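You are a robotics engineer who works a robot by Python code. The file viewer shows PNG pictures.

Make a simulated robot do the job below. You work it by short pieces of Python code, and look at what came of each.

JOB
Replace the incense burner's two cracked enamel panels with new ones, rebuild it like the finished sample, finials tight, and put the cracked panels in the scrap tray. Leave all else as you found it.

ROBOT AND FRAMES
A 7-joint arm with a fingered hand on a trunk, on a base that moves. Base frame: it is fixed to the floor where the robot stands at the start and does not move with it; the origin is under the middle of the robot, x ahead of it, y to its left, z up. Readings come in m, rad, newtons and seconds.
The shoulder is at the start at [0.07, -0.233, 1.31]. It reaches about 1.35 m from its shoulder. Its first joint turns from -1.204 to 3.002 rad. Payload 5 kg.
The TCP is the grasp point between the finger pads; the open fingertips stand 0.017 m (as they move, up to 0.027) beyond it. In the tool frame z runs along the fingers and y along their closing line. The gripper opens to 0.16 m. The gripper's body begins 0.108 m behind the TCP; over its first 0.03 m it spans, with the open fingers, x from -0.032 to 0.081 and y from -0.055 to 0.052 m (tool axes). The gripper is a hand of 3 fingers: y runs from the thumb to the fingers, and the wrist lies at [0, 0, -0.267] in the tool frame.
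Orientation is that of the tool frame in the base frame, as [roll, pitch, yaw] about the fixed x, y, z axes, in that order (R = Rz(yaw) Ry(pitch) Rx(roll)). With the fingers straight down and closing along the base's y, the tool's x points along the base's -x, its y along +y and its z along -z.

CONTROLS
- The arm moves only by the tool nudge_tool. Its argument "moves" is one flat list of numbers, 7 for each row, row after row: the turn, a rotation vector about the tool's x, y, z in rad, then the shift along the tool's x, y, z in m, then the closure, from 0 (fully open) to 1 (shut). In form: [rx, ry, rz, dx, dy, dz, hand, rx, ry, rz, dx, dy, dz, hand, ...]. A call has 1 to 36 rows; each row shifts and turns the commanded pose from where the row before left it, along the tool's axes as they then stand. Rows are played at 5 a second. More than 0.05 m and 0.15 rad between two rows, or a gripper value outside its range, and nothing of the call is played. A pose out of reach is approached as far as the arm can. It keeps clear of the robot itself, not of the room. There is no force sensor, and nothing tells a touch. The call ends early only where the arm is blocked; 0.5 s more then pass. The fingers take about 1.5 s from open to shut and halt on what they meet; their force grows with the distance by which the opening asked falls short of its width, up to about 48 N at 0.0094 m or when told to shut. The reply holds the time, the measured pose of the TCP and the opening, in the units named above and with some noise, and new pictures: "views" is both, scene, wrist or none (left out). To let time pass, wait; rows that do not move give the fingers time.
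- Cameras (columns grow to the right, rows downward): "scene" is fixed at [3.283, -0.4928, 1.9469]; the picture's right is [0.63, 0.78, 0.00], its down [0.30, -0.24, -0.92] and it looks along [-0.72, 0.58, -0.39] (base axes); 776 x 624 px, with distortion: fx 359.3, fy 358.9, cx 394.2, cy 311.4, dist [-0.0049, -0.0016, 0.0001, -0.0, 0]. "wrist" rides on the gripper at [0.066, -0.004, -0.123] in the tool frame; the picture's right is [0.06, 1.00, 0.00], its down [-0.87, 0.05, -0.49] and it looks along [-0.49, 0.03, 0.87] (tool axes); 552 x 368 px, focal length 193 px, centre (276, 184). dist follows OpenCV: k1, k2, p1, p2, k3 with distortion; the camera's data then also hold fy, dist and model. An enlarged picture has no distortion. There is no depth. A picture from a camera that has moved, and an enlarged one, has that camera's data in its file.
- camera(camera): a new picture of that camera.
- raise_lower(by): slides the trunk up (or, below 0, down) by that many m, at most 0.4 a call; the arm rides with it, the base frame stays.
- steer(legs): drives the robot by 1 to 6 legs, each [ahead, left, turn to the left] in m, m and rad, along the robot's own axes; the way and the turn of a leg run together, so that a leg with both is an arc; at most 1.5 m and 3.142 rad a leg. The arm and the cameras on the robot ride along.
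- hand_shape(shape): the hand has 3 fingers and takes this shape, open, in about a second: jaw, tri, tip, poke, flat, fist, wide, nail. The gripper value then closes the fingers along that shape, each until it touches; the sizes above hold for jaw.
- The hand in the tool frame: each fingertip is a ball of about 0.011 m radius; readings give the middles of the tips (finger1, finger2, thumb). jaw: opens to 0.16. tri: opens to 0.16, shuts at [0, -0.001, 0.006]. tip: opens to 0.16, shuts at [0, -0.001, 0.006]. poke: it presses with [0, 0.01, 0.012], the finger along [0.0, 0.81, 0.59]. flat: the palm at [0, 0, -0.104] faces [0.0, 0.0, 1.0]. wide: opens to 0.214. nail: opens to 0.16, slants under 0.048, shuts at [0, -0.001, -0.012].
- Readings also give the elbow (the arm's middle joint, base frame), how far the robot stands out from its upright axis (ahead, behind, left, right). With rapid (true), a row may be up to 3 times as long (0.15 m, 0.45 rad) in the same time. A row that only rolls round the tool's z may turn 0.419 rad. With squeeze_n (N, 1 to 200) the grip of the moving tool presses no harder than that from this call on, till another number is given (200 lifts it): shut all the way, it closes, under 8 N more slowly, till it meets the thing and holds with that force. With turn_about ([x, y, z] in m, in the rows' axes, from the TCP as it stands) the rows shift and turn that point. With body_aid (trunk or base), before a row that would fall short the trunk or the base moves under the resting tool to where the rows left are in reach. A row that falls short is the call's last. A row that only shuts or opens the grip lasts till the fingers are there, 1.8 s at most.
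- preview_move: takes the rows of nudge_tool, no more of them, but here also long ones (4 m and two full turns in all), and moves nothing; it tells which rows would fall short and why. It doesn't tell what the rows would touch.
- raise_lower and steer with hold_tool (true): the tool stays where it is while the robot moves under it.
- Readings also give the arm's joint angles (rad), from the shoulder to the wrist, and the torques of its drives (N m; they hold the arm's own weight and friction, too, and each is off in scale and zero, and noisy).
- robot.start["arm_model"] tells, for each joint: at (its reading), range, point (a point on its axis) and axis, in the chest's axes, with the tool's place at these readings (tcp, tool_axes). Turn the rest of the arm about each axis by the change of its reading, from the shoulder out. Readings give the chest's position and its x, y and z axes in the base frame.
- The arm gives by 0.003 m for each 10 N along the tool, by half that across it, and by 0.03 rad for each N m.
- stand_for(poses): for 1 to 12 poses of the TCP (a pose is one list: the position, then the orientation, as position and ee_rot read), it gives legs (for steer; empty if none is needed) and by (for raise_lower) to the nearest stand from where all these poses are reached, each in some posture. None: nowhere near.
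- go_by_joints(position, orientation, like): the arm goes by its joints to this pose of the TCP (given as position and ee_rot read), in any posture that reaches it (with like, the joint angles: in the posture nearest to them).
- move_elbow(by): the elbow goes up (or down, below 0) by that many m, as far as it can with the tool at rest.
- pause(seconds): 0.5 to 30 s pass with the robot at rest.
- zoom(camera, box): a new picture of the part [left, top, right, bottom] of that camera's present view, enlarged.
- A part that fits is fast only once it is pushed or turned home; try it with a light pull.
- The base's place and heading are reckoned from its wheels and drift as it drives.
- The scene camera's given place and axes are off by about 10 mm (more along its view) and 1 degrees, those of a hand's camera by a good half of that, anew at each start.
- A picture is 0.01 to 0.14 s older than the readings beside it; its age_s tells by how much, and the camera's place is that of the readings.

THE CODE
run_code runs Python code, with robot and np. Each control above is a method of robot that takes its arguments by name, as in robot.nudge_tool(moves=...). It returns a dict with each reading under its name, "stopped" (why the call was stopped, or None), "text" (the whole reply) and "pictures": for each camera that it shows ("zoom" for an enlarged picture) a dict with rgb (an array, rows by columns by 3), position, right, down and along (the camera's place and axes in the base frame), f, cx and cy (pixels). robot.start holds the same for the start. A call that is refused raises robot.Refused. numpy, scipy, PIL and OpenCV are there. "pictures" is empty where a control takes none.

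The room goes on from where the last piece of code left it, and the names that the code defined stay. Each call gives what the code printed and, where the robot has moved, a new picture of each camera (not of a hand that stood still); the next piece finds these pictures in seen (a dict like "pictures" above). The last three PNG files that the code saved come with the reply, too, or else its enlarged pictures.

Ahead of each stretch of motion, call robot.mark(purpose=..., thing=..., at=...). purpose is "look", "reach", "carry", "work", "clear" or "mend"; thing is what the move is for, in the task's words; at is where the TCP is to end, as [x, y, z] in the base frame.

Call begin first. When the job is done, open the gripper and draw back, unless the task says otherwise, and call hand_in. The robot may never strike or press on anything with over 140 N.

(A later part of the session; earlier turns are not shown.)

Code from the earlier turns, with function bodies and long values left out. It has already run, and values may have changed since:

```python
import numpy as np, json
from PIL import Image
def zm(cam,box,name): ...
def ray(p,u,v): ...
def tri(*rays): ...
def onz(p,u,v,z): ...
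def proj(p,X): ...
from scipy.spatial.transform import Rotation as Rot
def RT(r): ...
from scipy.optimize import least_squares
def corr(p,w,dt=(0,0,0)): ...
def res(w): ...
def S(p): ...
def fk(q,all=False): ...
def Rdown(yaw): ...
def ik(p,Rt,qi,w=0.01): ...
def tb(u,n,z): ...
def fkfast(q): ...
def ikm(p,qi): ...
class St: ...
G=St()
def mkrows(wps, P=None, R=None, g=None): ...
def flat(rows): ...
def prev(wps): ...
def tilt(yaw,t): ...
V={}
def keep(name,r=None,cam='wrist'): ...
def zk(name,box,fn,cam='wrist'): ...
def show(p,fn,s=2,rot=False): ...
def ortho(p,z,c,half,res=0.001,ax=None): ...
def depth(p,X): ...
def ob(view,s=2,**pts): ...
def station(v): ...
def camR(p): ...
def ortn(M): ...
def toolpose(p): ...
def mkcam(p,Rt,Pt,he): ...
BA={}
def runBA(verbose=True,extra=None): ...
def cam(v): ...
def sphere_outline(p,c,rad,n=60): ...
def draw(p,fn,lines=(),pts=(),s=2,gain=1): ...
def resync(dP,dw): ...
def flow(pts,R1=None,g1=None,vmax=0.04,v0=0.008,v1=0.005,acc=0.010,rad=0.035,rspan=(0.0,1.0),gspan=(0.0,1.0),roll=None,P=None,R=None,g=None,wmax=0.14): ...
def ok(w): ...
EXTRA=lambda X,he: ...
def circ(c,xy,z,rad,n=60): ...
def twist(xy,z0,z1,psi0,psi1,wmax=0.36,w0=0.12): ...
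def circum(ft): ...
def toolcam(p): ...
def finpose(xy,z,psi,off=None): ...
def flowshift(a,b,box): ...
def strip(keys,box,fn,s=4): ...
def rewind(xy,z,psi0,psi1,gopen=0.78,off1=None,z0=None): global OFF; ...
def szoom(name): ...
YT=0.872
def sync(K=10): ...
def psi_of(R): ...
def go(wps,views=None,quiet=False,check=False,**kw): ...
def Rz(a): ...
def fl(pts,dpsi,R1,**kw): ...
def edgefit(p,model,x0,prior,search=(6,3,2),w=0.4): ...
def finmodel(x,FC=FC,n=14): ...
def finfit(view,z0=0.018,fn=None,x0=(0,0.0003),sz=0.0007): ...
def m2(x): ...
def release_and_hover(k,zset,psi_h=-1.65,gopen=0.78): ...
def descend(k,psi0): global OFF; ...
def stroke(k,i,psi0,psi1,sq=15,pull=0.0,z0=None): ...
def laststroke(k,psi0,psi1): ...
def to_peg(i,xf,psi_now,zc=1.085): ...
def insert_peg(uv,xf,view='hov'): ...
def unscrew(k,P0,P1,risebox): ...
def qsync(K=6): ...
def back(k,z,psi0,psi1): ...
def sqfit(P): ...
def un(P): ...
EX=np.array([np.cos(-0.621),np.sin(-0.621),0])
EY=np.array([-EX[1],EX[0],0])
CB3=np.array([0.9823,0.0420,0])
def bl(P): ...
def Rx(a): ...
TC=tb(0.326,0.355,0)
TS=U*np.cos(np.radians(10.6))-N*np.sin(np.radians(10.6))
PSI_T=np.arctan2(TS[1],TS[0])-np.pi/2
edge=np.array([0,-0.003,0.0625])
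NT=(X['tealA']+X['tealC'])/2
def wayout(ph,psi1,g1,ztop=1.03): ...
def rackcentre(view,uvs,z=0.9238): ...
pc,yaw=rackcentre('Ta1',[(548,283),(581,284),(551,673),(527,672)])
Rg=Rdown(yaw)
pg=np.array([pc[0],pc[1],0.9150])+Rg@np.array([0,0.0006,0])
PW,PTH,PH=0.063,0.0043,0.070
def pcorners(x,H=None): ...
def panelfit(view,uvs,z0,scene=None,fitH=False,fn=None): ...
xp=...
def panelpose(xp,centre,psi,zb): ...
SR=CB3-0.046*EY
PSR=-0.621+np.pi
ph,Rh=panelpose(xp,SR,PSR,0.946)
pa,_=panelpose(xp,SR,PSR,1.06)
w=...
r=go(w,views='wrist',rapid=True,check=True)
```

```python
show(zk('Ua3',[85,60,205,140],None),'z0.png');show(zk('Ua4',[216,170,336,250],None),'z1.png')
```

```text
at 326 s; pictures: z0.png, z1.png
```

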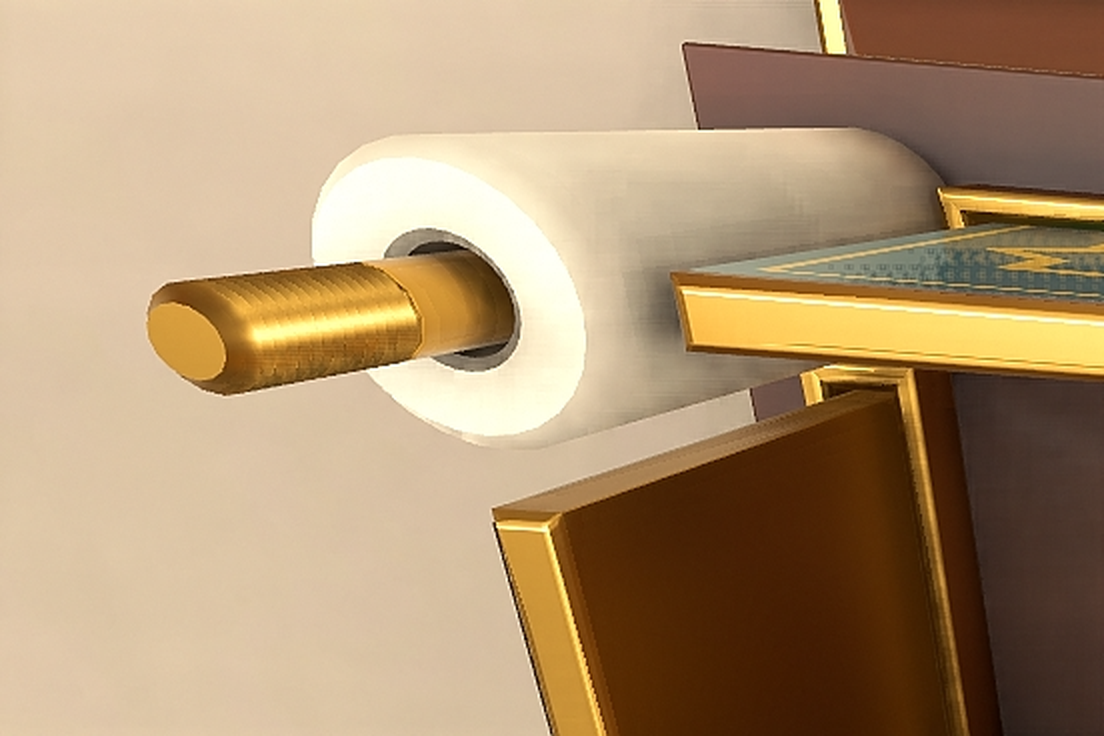

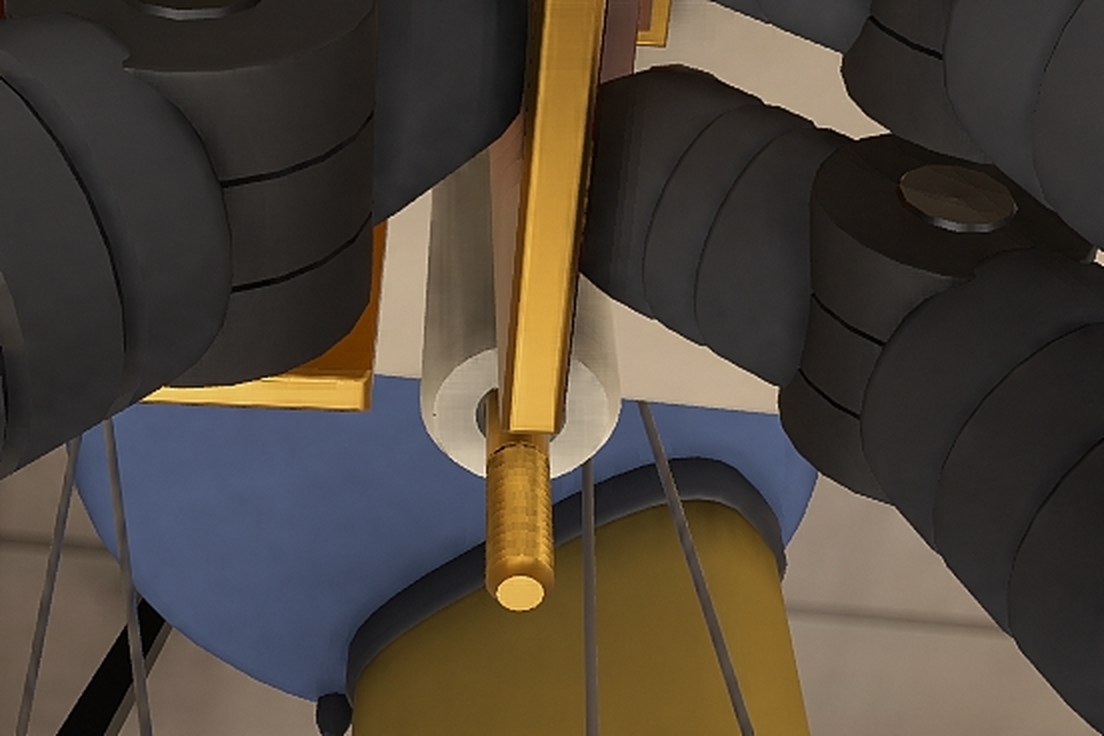

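```python
# burner frame: origin at its centre on z=0, axes EX, EY, up.  shape: a,b,zc (channel), d,zd (deck)
def bpt(name,sh):
    a,b,zc,d,zd=sh;k=name[0]
    if k=='s': return np.array([0.046*name[1],0.046*name[2],1.0196])
    if k=='d': return np.array([d*name[1],d*name[2],zd])
    if k=='cx': return np.array([name[1]*(0.046+b*name[3]),name[2]*a,zc])   # channel on the +-x side; end; outer(+1)/inner(-1)
    if k=='cy': return np.array([name[2]*a,name[1]*(0.046+b*name[3]),zc])
BO={'Sa':[('Sa2',('s',-1,-1),(402,211)),('Sa4',('s',-1,1),(904,308)),('Sa1',('s',1,-1),(402,690)),('Sa1',('d',-1,-1),(368,119)),('Sa4',('d',-1,1),(657,71)),('Sa3',('d',1,-1),(434,478)),
 ('Sa2',('cx',-1,-1,1),(478,86)),('Sa4',('cx',-1,1,1),(456,151)),('Sa4',('cy',1,-1,-1),(468,293)),('Sa3',('cx',1,-1,-1),(608,388)),('Sa3',('cx',1,-1,1),(606,457))],
'Ua':[('Ua2',('s',1,-1),(711,276)),('Ua3',('s',1,1),(187,342)),('Ua4',('s',-1,-1),(519,593)),('Ua3',('d',1,1),(683,45)),('Ua1',('d',1,-1),(760,72)),
 ('Ua2',('cx',1,-1,1),(559,60)),('Ua2',('cx',1,-1,-1),(555,184)),('Ua3',('cx',1,1,1),(938,187)),('Ua3',('cy',1,1,-1),(914,369)),('Ua1',('cy',1,-1,-1),(298,497)),('Ua1',('cx',-1,1,-1),(322,521))]}
RB=np.column_stack([EX,EY,[0,0,1]])
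def bfit(keys,sh0,fixshape=True,verbose=True):
    T0={}
    for k in keys:
        Rt,Pt=toolpose(V[BO[k][0][0]]);T0[k]=(RB.T@Rt,RB.T@(Pt-CB3))   # tool in burner frame
    def poses(x): return {k:(Rot.from_rotvec(x[5+6*i:8+6*i]).as_matrix()@T0[k][0],T0[k][1]+x[8+6*i:11+6*i]) for i,k in enumerate(keys)}
    def f(x):
        ps=poses(x);out=[(x[:5]-sh0)/(1e-5 if fixshape else 0.003)]
        for i,k in enumerate(keys):
            out+=[x[5+6*i:8+6*i]/[0.003,0.003,0.01],x[8+6*i:11+6*i]/[0.003,0.003,0.001]]
            for v,nm,uv in BO[k]: out.append((proj(mkcam(V[v],*ps[k],BA['he']),bpt(nm,x[:5]))-np.array(uv)/2)/0.7)
        return np.concatenate(out)
    s=least_squares(f,np.r_[sh0,np.zeros(6*len(keys))],x_scale=1e-3,loss='soft_l1',f_scale=2)
    if verbose: print('shape',s.x[:5],'corr',s.x[5:].round(4),'\nres',s.fun[5:].round(1))
    return s.x[:5],poses(s.x)
SH,PS=bfit(['Sa','Ua'],np.array([0.035,0.005,0.9335,0.062,0.9237]),False)
Rb_,Pb_=PS['Ua']
# panel in the hand, from this picture
tc=toolcam(V['Ua2']);Cn=pcorners(xp,xp[6]);print((proj(tc,Cn[[0,1,4,5]])*2).round(1),(proj(toolcam(V['Ua4']),Cn[[2,3]])*2).round(1))
print('panel corners in burner frame\n',Cn@Rb_.T+Pb_)
```

```text
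shape [0.0353 0.0056 0.9342 0.0616 0.9244] corr [ 0.0024  0.0025 -0.0023 -0.0004  0.0005 -0.0007  0.0035  0.0008 -0.0013
  0.0003  0.0003 -0.0007] 
res [ 0.8  0.8 -0.2 -0.1  0.2 -0.7 -0.2  0.  -0.9 -0.1  0.1  2.  -0.4 -0.7
  0.  -0.  -0.2  0.2  2.4 -0.   1.6 -0.3 -1.6 -0.3  1.4  0.3 -1.1 -0.3
  1.2  0.3 -0.1  0.1  0.1 -0.7 -0.   0.1 -0.4  0.   1.1 -0.6  0.3  0.2
  1.2  1.7 -0.3  0.7 -1.2 -0.   0.5  0.1 -0.7 -2.   0.2  1.8  0.2 -1.1]
[[658.5 494.5]
 [724.7 498.9]
 [629.1 301.4]
 [672.5 304.6]] [[505.3 429.4]
 [557.5 431.3]]
panel corners in burner frame
 [[ 0.032  -0.0441  1.0161]
 [ 0.0319 -0.0484  1.016 ]
 [-0.031  -0.0438  1.0164]
 [-0.0311 -0.0481  1.0163]
 [ 0.0316 -0.0434  0.9462]
 [ 0.0316 -0.0477  0.9462]
 [-0.0314 -0.0432  0.9465]
 [-0.0314 -0.0475  0.9465]]
at 326 s; pictures: none, as the robot has not moved
```

```python
p1=G.P-0.001*EY;pz=p1-[0,0,0.0185]
r=go([dict(p=p1-[0,0,0.003],n=1)]+flow([pz],P=p1-[0,0,0.003],vmax=0.004,v0=0.003,v1=0.002,acc=0.001)+[dict(n=1)],views='wrist');print(r['fingertips'],r['joint torques'])
show(zk('Ub2',[206,80,326,160],None),'z1.png');szoom('S_ub');Image.fromarray(V['S_ub']['rgb']).save('z2.png')
```

```text
t 327.2 pos [0.9537 0.0049 0.9893] err mm [-1.   0.1  0.8] rot err [ 0.007  0.    -0.002] w 0.0018 q [-0.571, 2.327, 0.206, 2.155, -0.862, 0.267, -1.494]
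[[0.0154, 0.0121, 0.0056], [-0.0147, 0.0104, 0.0063], [0.0, -0.0111, 0.0041]] [30.7, 25.29, 11.67, -4.2, -0.34, -0.37, 0.19]
at 327 s; pictures: scene, wrist, z1.png, z2.png
```

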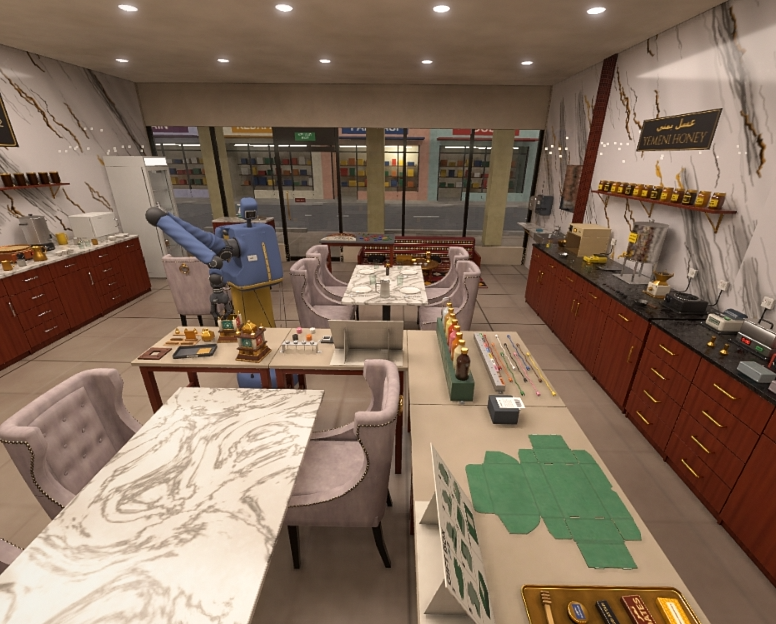

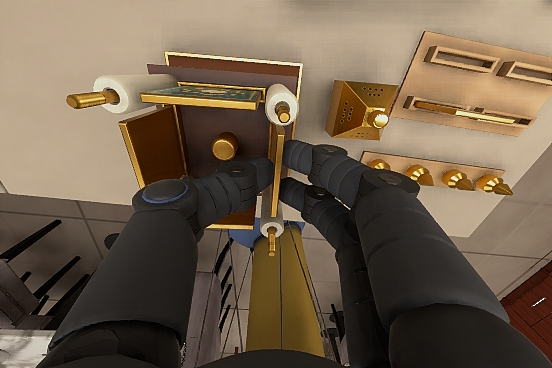

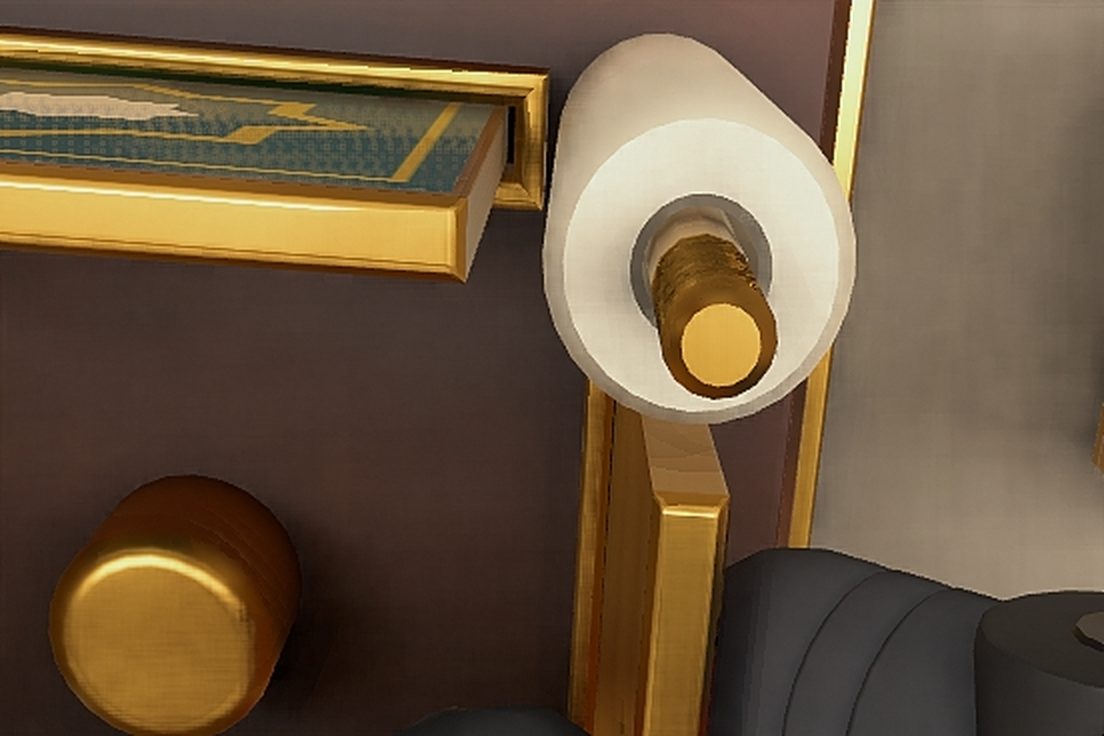

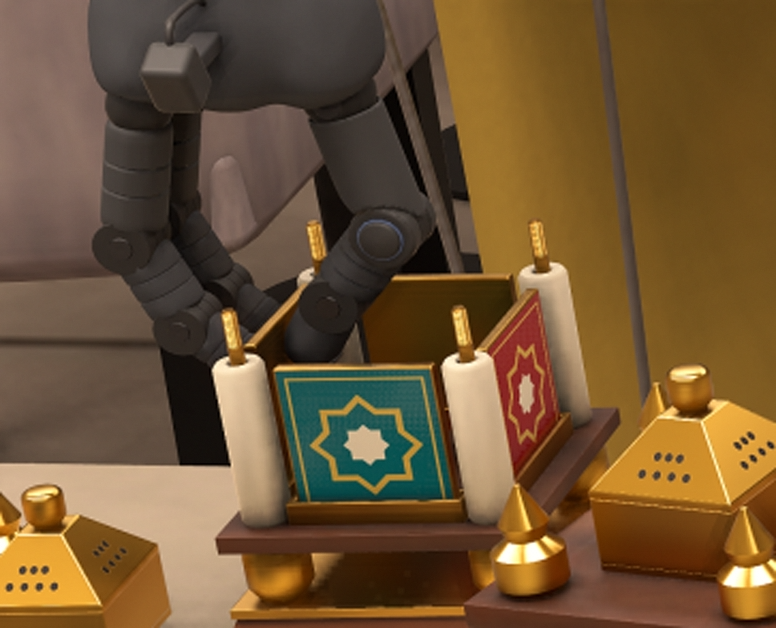

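```python
r=go([dict(p=G.P-[0,0,0.0052],n=2),dict(n=1)]);print(r['joint torques'])
zk('Uc2',[206,80,326,160],None);show(V['Uc2'],'z0.png')
robot.mark(purpose='clear',thing='new red panel',at=(G.P+[0,0,0.06]).tolist())
go([dict(p=G.P+[0,0,0.001],g=0.87,n=1),dict(n=1)],quiet=True);qsync()
ST=CB3-0.046*EX;PST=-0.621+np.pi/2
ph=ST+[0,0,1.05]
robot.mark(purpose='reach',thing='cracked teal panel',at=[ST[0],ST[1],0.985])
w=fl([[G.P[0],G.P[1],1.07],[ph[0],ph[1],1.07],ph],PST-PSR,Rdown(PST),g1=0.85,rad=[0.025,0.02],rspan=(0.38,1.0),v0=0.006,vmax=0.025,acc=0.006,wmax=0.3)+[dict(n=2)]
r=go(w,views='wrist',rapid=True,check=True);print(r['fingertips'],qsync());keep('Va',r)
show(zk('Va1',[130,60,370,220],None),'z1.png');szoom('S_va');Image.fromarray(V['S_va']['rgb']).save('z2.png')
```

```text
t 327.9 pos [0.9544 0.0057 0.9854] err mm [-0.3  0.9  2.1] rot err [ 0.007  0.001 -0.002] w 0.0013 q [-0.578, 2.325, 0.206, 2.155, -0.859, 0.258, -1.494]
[28.79, 24.18, 9.49, -3.36, -0.25, -0.33, 0.01]
t 332.2 pos [0.9447 0.069  1.05  ] err mm [-0.2  0.2  0. ] rot err [-0.002 -0.001 -0.003] w 0.0232 q [-0.534, 2.304, 0.391, 2.231, -0.983, 0.316, 0.202]
[[0.0151, 0.0231, 0.0068], [-0.0144, 0.0232, 0.0071], [-0.0002, -0.0239, 0.005]] [-0.4 -0.2 -0.1]
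at 332 s; pictures: scene, wrist, z0.png, z1.png, z2.png
```

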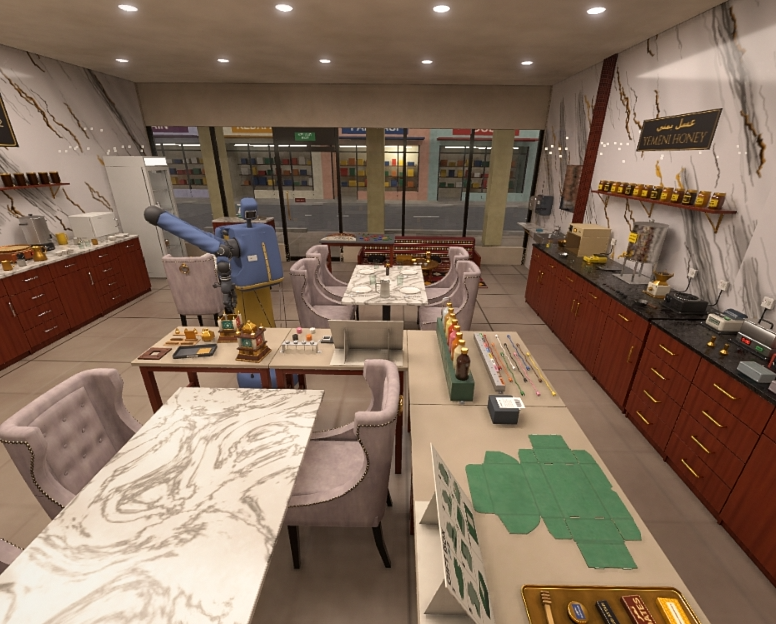

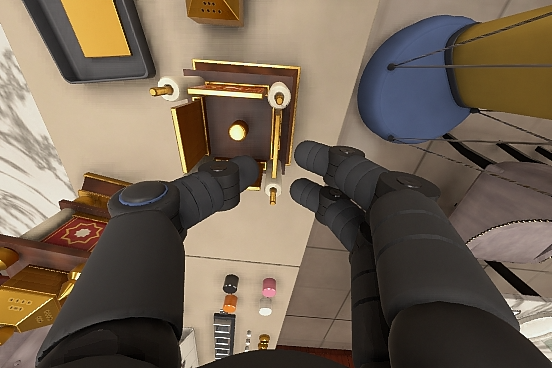

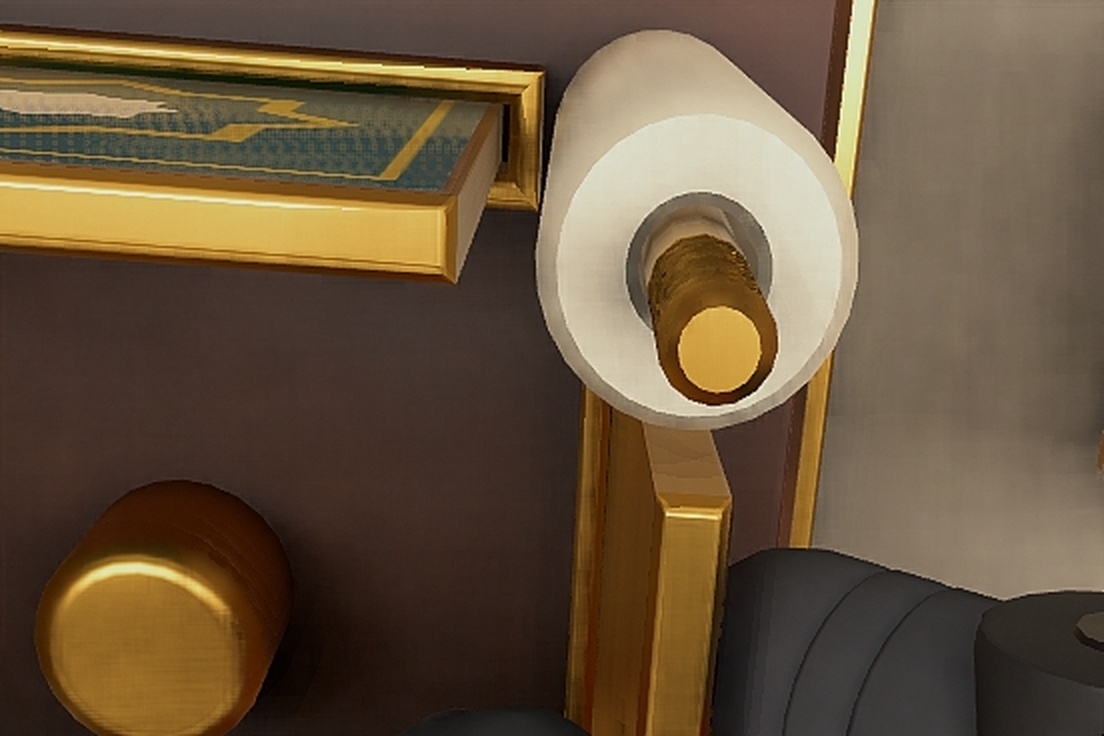

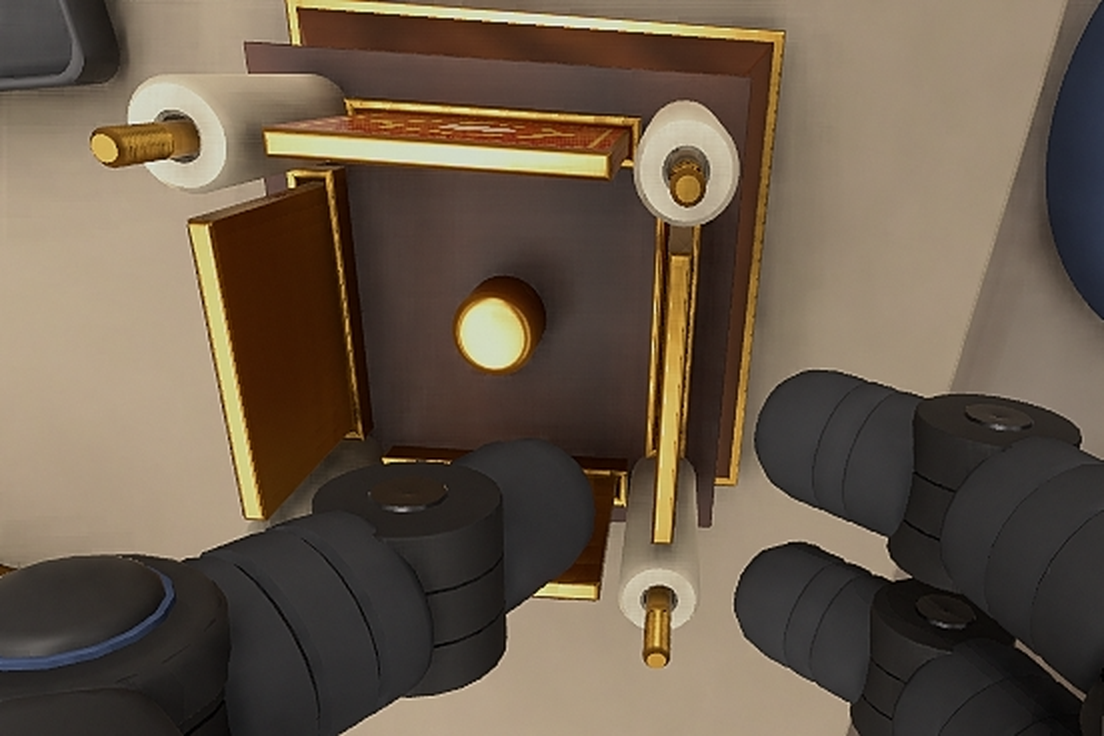

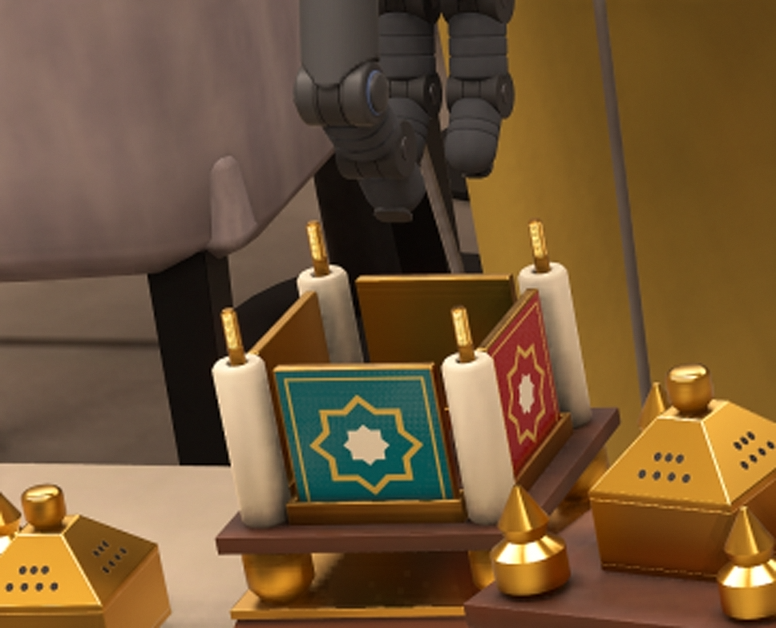

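```python
pg=CB3-0.0459*EX+[0,0,0.9850]
r=go(flow([pg],g1=0.87,vmax=0.02,v0=0.008,v1=0.003,acc=0.006)+[dict(n=1)])
r=go([dict(g=1.0,n=1),dict(n=1)],squeeze_n=10);print(r['fingertips'],r['joint torques']);qsync()
Rt_=Rdown(PSI_T)@Rx(-0.66);pt=TC-0.008*TS+[0,0,0.8545]-Rt_@edge
robot.mark(purpose='carry',thing='cracked teal panel',at=pt.tolist())
p0=G.P.copy();pm=np.array([pt[0],pt[1],1.05])
w1=fl([[p0[0],p0[1],1.12],pm+[0,0,0.03],pm-[0,0,0.03]],PSI_T-PST,Rdown(PSI_T),rad=[0.025,0.03],rspan=(0.3,0.95),v0=0.002,v1=0.025,acc=0.004,vmax=0.04,wmax=0.2)
w2=flow([pt],P=w1[-1]['p'],R=w1[-1]['R'],R1=Rt_,rspan=(0,0.8),v0=0.025,v1=0.003,acc=0.005,wmax=0.16)
w=w1+w2+[dict(n=1)];print(len(w),ok(w),[round(a['p'][2],3) for a in w[:8]])
```

```text
t 334.0 pos [0.9452 0.0686 0.9843] err mm [ 0.2 -0.1 -0.7] rot err [0.001 0.002 0.001] w 0.0215 q [-0.649, 2.299, 0.374, 2.225, -0.918, 0.206, 0.202]
t 335.5 pos [0.9452 0.0686 0.9842] err mm [ 0.2 -0.1 -0.8] rot err [0.001 0.002 0.001] w 0.0002 q [-0.649, 2.299, 0.374, 2.225, -0.916, 0.206, 0.202]
[[0.0146, 0.0096, 0.0066], [-0.0153, 0.0104, 0.0069], [0.0002, -0.0135, 0.0054]] [31.4, 21.23, 12.13, -2.73, -0.26, -0.26, 0.07]
26 True [np.float64(0.989), np.float64(0.996), np.float64(1.008), np.float64(1.023), np.float64(1.042), np.float64(1.065), np.float64(1.092), np.float64(1.117)]
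at 336 s; pictures: scene, wrist
```

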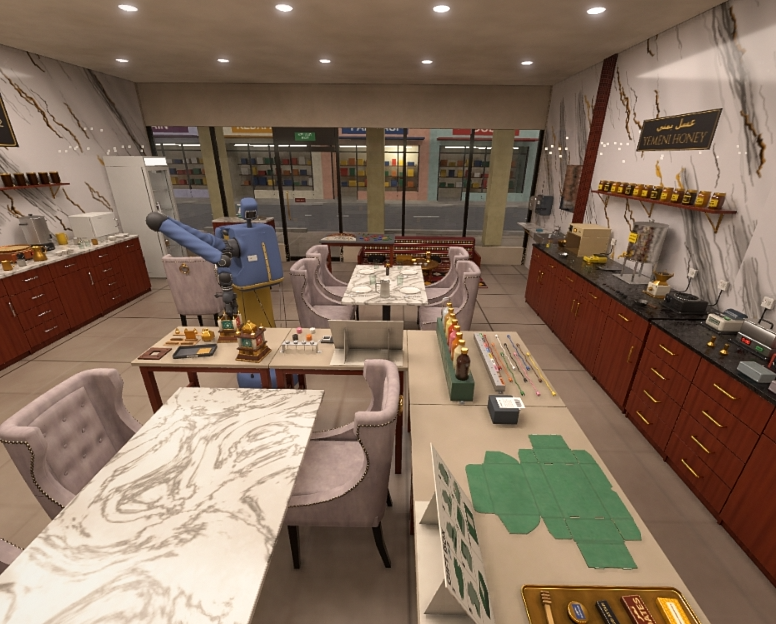

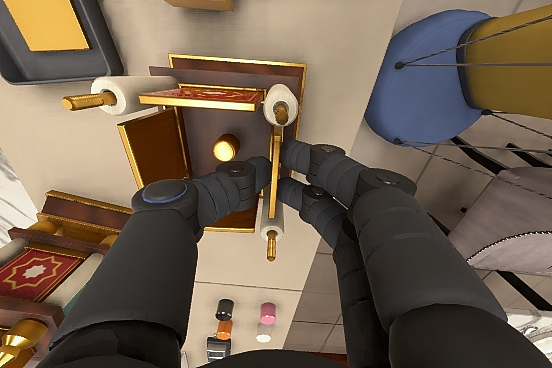

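```python
r=go(w,views='wrist',rapid=True);print(r['fingertips'],r['joint torques'],qsync())
V['S_t4']=zm('scene',[165,320,225,370],'z2.png');show(zk('Vb1',[196,70,376,230],None),'z1.png')
```

```text
t 341.5 pos [ 1.0306 -0.2376  0.9057] err mm [ 0.8  0.5 -0. ] rot err [-0.002  0.008  0.004] w 0.0002 q [-0.454, 1.634, 0.161, 1.546, -0.871, 0.593, 0.709]
[[0.0146, 0.0096, 0.0066], [-0.0153, 0.0104, 0.0069], [-0.0003, -0.0125, 0.0044]] [19.82, 45.18, 18.31, -0.28, 1.27, 0.75, 0.22] [ 0.2  0.3 -0.4]
at 342 s; pictures: scene, wrist, z2.png, z1.png
```

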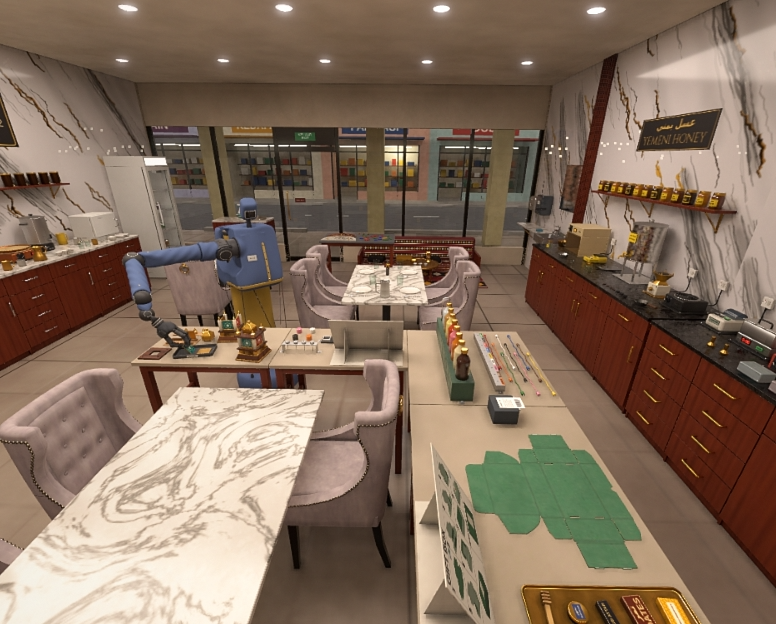

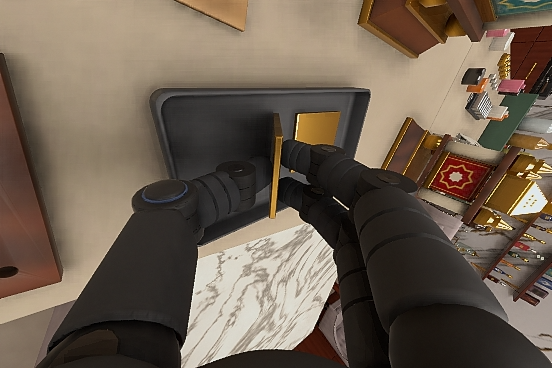

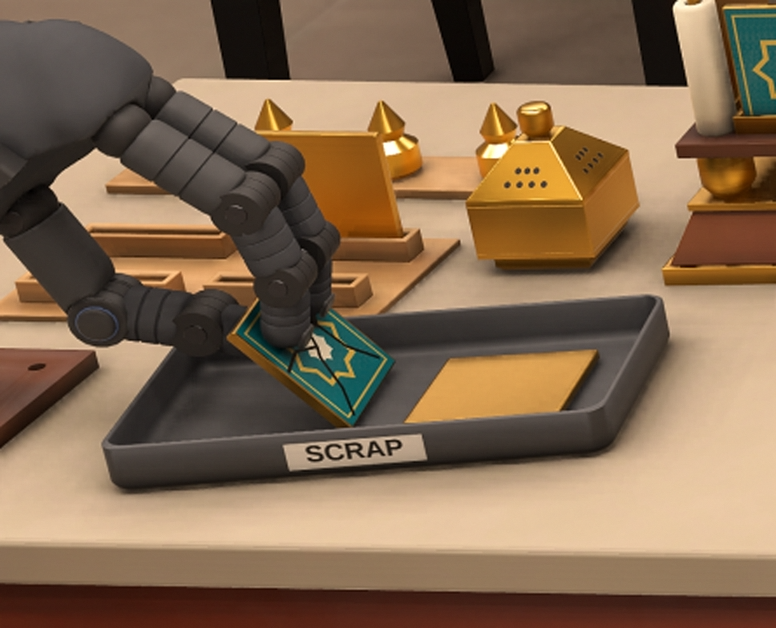

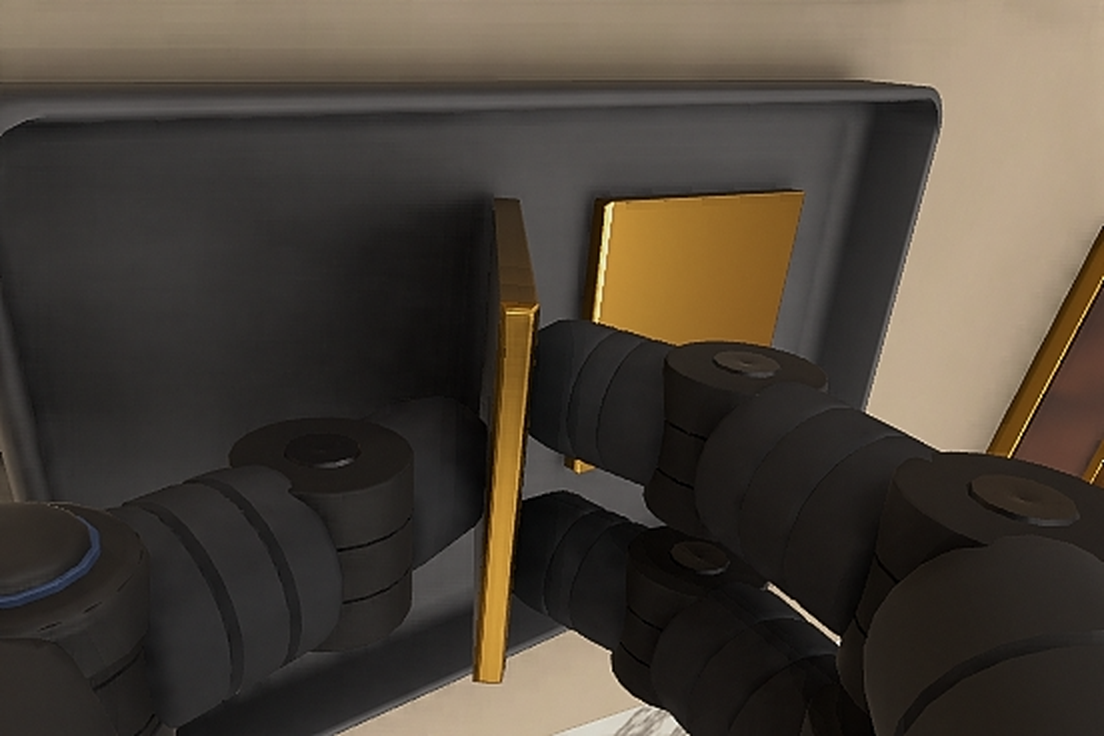

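```python
def wayout(ph,psi1,g1,ztop=1.03):
    p0=G.P.copy()
    w1=flow([p0-0.03*TS+[0,0,0.008],p0-0.035*TS+[0,0,0.115]],R1=Rdown(PSI_T),rspan=(0.3,1.0),rad=0.01,vmax=0.03,v0=0.005,v1=0.025,acc=0.004,wmax=0.17)
    w2=fl([[ph[0],ph[1],ztop],ph],psi1-PSI_T,Rdown(psi1),g1=g1,rad=0.045,rspan=(0,0.85),v0=0.025,P=w1[-1]['p'],R=w1[-1]['R'],wmax=0.2)
    return w1+w2+[dict(n=2)]
ph=np.array([NT[0],NT[1],0.975]);print(ok(wayout(ph,YT,0.85)))
robot.mark(purpose='clear',thing='cracked teal panel',at=(G.P-0.03*TS+[0,0,0.008]).tolist())
go([dict(g=0.89,n=1)],quiet=True)
robot.mark(purpose='reach',thing='new teal panel',at=[NT[0],NT[1],0.915])
r=go(wayout(ph,YT,0.85),views='wrist',rapid=True,check=True);print(r['fingertips'],qsync());keep('Wa',r)
show(zk('Wa1',[186,70,366,190],None),'z1.png');V['S_t5']=zm('scene',[165,320,225,370],'z2.png')
```

```text
True
t 347.5 pos [ 0.871  -0.1839  0.975 ] err mm [-0.5  0.1  0. ] rot err [-0.002 -0.001  0.001] w 0.0238 q [-0.047, 1.939, -0.223, 2.087, -1.155, 0.182, -0.295]
[[0.0152, 0.0221, 0.0073], [-0.0147, 0.0222, 0.0062], [0.0011, -0.024, 0.005]] [0.2 0.  0.1]
at 348 s; pictures: scene, wrist, z1.png, z2.png
```

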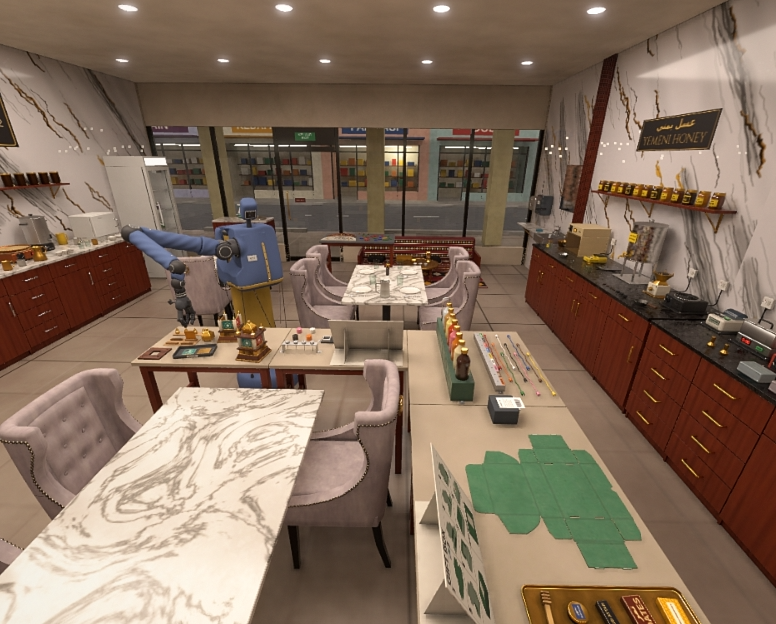

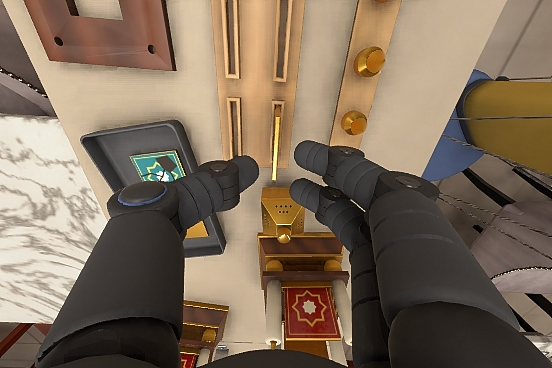

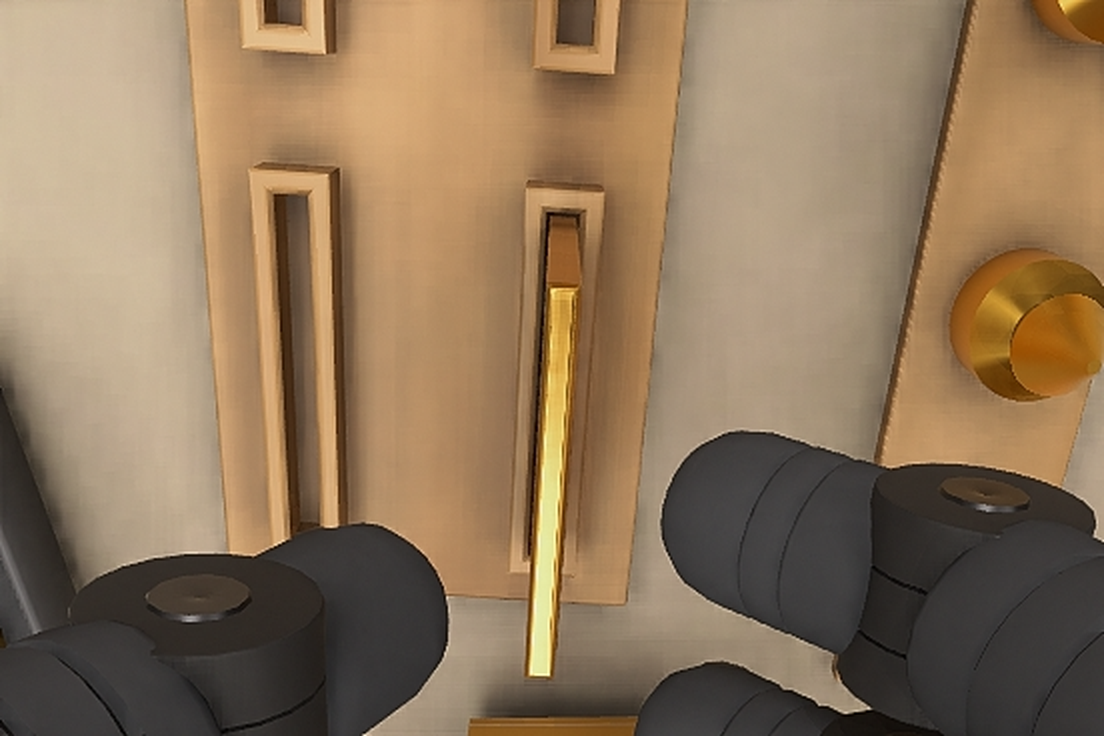

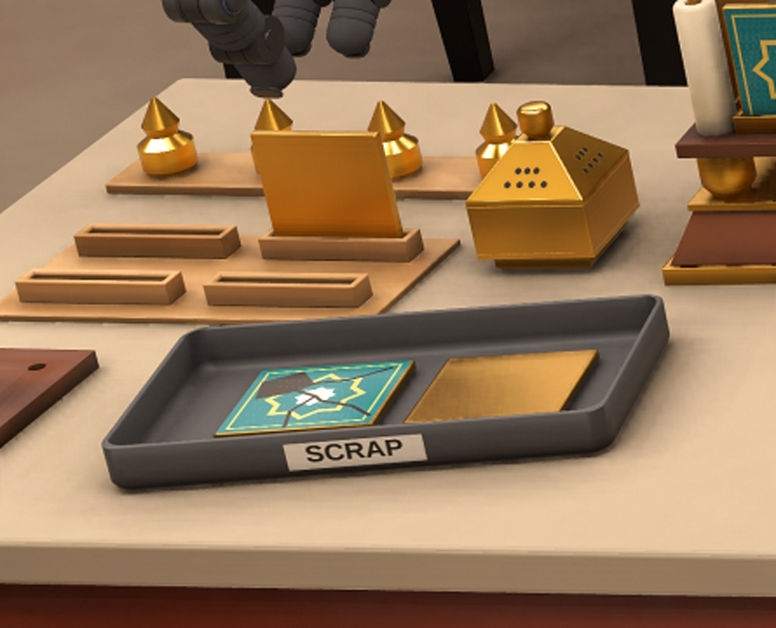

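```python
show(zk('Wa2',[250,270,370,350],None),'z0.png')
pc,yaw=rackcentre('Wa1',[(549,287),(582,287),(552,677),(526,676)])
Rg=Rdown(yaw);pg=np.array([pc[0],pc[1],0.9150])+Rg@np.array([0,0.0000,0])
r=go(flow([pg],R1=Rg,g1=0.87,vmax=0.02,v0=0.008,v1=0.003,acc=0.006)+[dict(n=1)])
r=go([dict(g=1.0,n=1),dict(n=1)],squeeze_n=10);print(r['fingertips'],r['joint torques']);qsync()
robot.mark(purpose='carry',thing='new teal panel',at=(ST+[0,0,0.985]).tolist())
r=go(flow([G.P+[0,0,0.04]],vmax=0.012,v0=0.002,v1=0.004,acc=0.003)+[dict(n=1)],views='wrist');print(r['fingertips'],r['joint torques'])
zk('Wc1',[196,70,376,230],None);show(V['Wc1'],'z1.png');V['S_t6']=zm('scene',[170,305,220,350],'z2.png')
```

```text
centre [ 0.8723 -0.1835  0.9238] len 0.06309551364537869 dir 0.8727929109245567 thick 0.0046857245764046805 hand [ 0.8719 -0.184   0.9753] [ 0.8717 -0.184   0.9751]
t 349.2 pos [ 0.8723 -0.1831  0.9142] err mm [ 0.2  0.4 -0.8] rot err [-0.002 -0.001 -0.   ] w 0.0216 q [-0.155, 1.871, -0.192, 2.066, -1.124, 0.091, -0.307]
t 350.7 pos [ 0.8725 -0.1835  0.914 ] err mm [ 0.4  0.  -1. ] rot err [-0.001  0.001 -0.   ] w 0.0033 q [-0.157, 1.871, -0.192, 2.066, -1.124, 0.091, -0.307]
[[0.0155, 0.0101, 0.0062], [-0.0146, 0.0099, 0.0062], [0.0, -0.013, 0.0041]] [17.11, 43.67, 14.3, -2.25, -0.18, -0.38, -0.01]
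t 352.3 pos [ 0.8714 -0.1825  0.9552] err mm [-0.5  0.8  0.2] rot err [-0.001 -0.    -0.001] w 0.0027 q [-0.079, 1.915, -0.215, 2.082, -1.148, 0.15, -0.297]
[[0.0155, 0.0101, 0.0062], [-0.0146, 0.0099, 0.0062], [0.0, -0.013, 0.0041]] [17.87, 43.49, 16.25, -2.13, -0.43, 0.0, -0.01]
at 352 s; pictures: scene, wrist, z0.png, z1.png, z2.png
```

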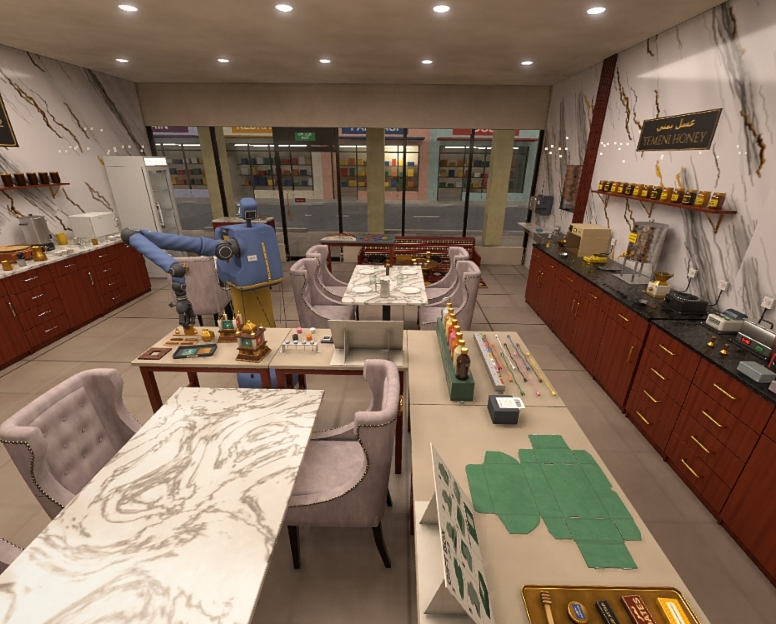

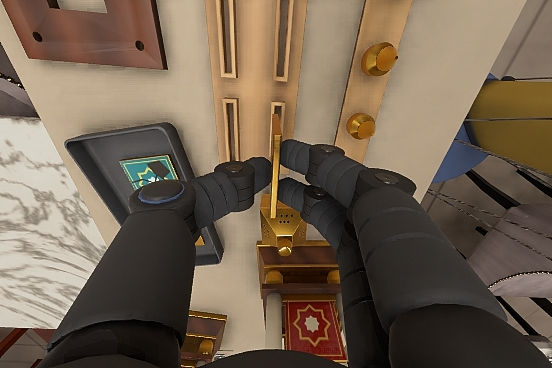

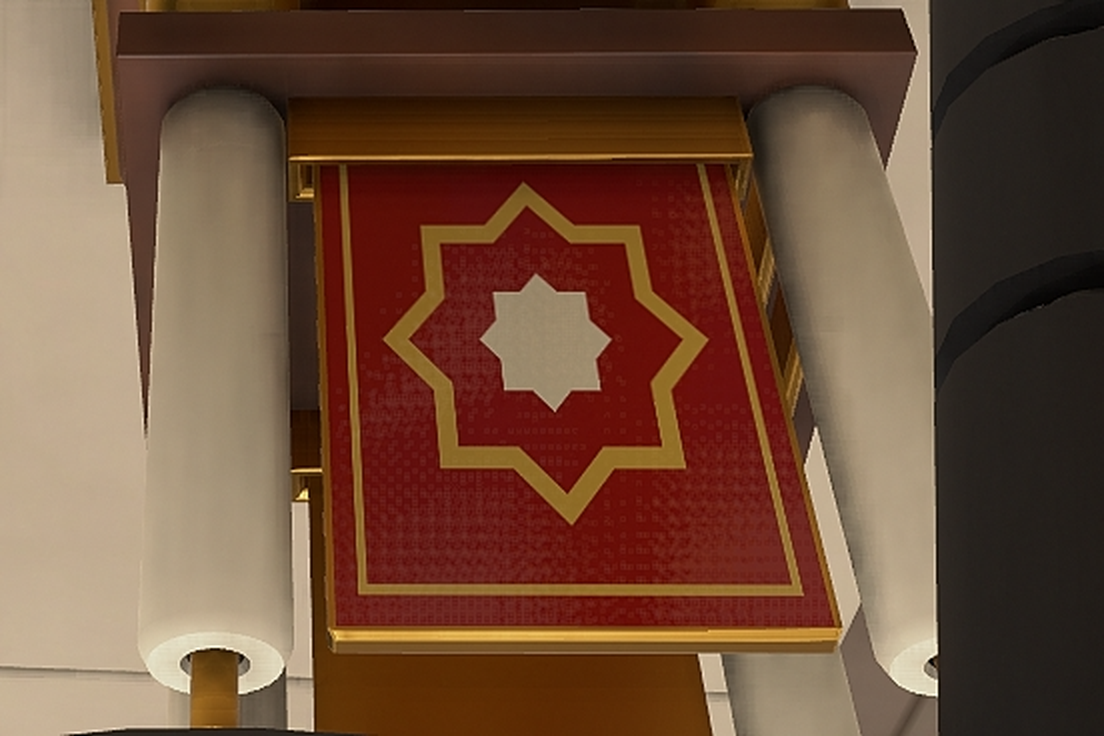

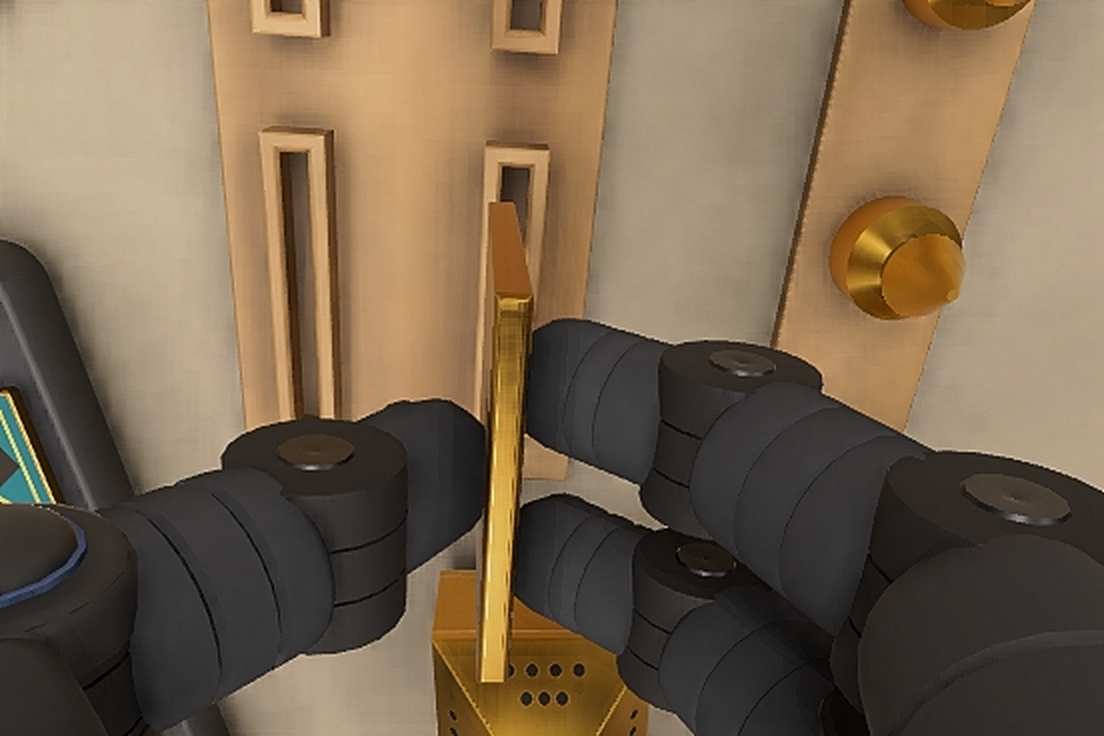

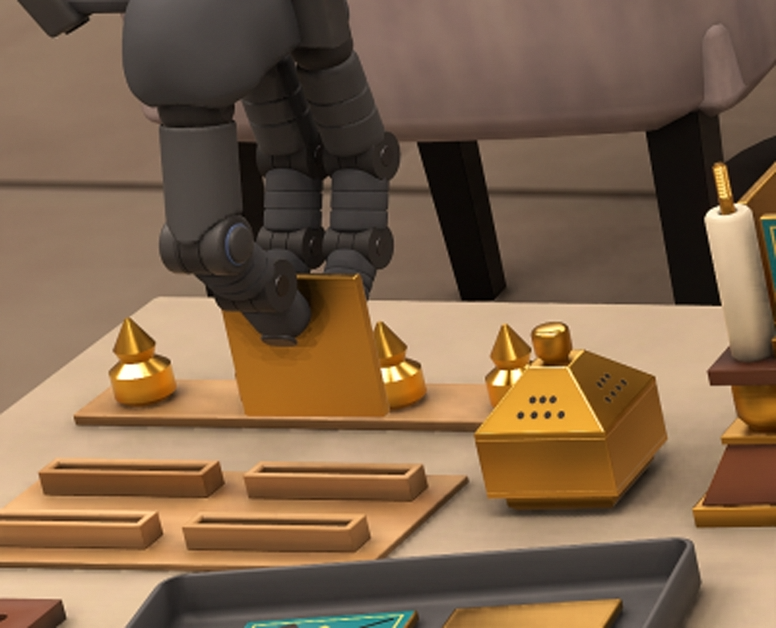

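```python
PTH=0.0046
xp=panelfit('Wc1',[(495,293),(533,294),(479,682),(505,683),(489,202),(513,203)],-0.0095)
ph,Rh=panelpose(xp,ST,PST,0.946);pa,_=panelpose(xp,ST,PST,1.06)
w=fl([[G.P[0],G.P[1],1.115],pa,ph],PST-yaw,Rh,rad=[0.05,0.025],rspan=(0.1,0.68),v0=0.008,v1=0.003,acc=0.006)+[dict(n=2)]
print([ (a['p'].round(3)) for a in w[:-1]][3:12])
r=go(w,views='wrist',check=True);print(r['fingertips'],qsync());keep('Xa',r)
show(zk('Xa1',[85,55,325,215],None),'z0.png');show(zk('Xa2',[206,80,326,160],None),'z1.png');show(zk('Xa4',[216,170,336,250],None),'z2.png')
```

```text
top centre mm [  1.13  -0.3  -10.62] rot [ 0.0328 -0.0147 -0.0127] H 0.07 bottom centre mm [ 0.08 -2.59 59.34] res [ 0.9 -0.1 -0.9  0.4 -1.  -0.1  1.  -0.4  0.3 -0.1 -0.3  0.1 -1.1 -0.7
 -0. ]
[array([ 0.872, -0.183,  1.033]), array([ 0.872, -0.183,  1.067]), array([ 0.875, -0.171,  1.103]), array([ 0.885, -0.136,  1.116]), array([ 0.896, -0.099,  1.116]), array([ 0.907, -0.061,  1.117]), array([ 0.918, -0.023,  1.118]), array([0.929, 0.015, 1.118]), array([0.94 , 0.053, 1.118])]
t 356.4 pos [0.9443 0.0702 1.0063] err mm [-0.6  0.3  0.9] rot err [-0.     0.006  0.004] w 0.0027 q [-0.609, 2.332, 0.354, 2.206, -0.911, 0.298, 0.204]
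[[0.0155, 0.0101, 0.0062], [-0.0146, 0.0099, 0.0062], [0.0, -0.013, 0.0041]] [ 0.1  0.  -0.3]
at 356 s; pictures: scene, wrist, z0.png, z1.png, z2.png
```

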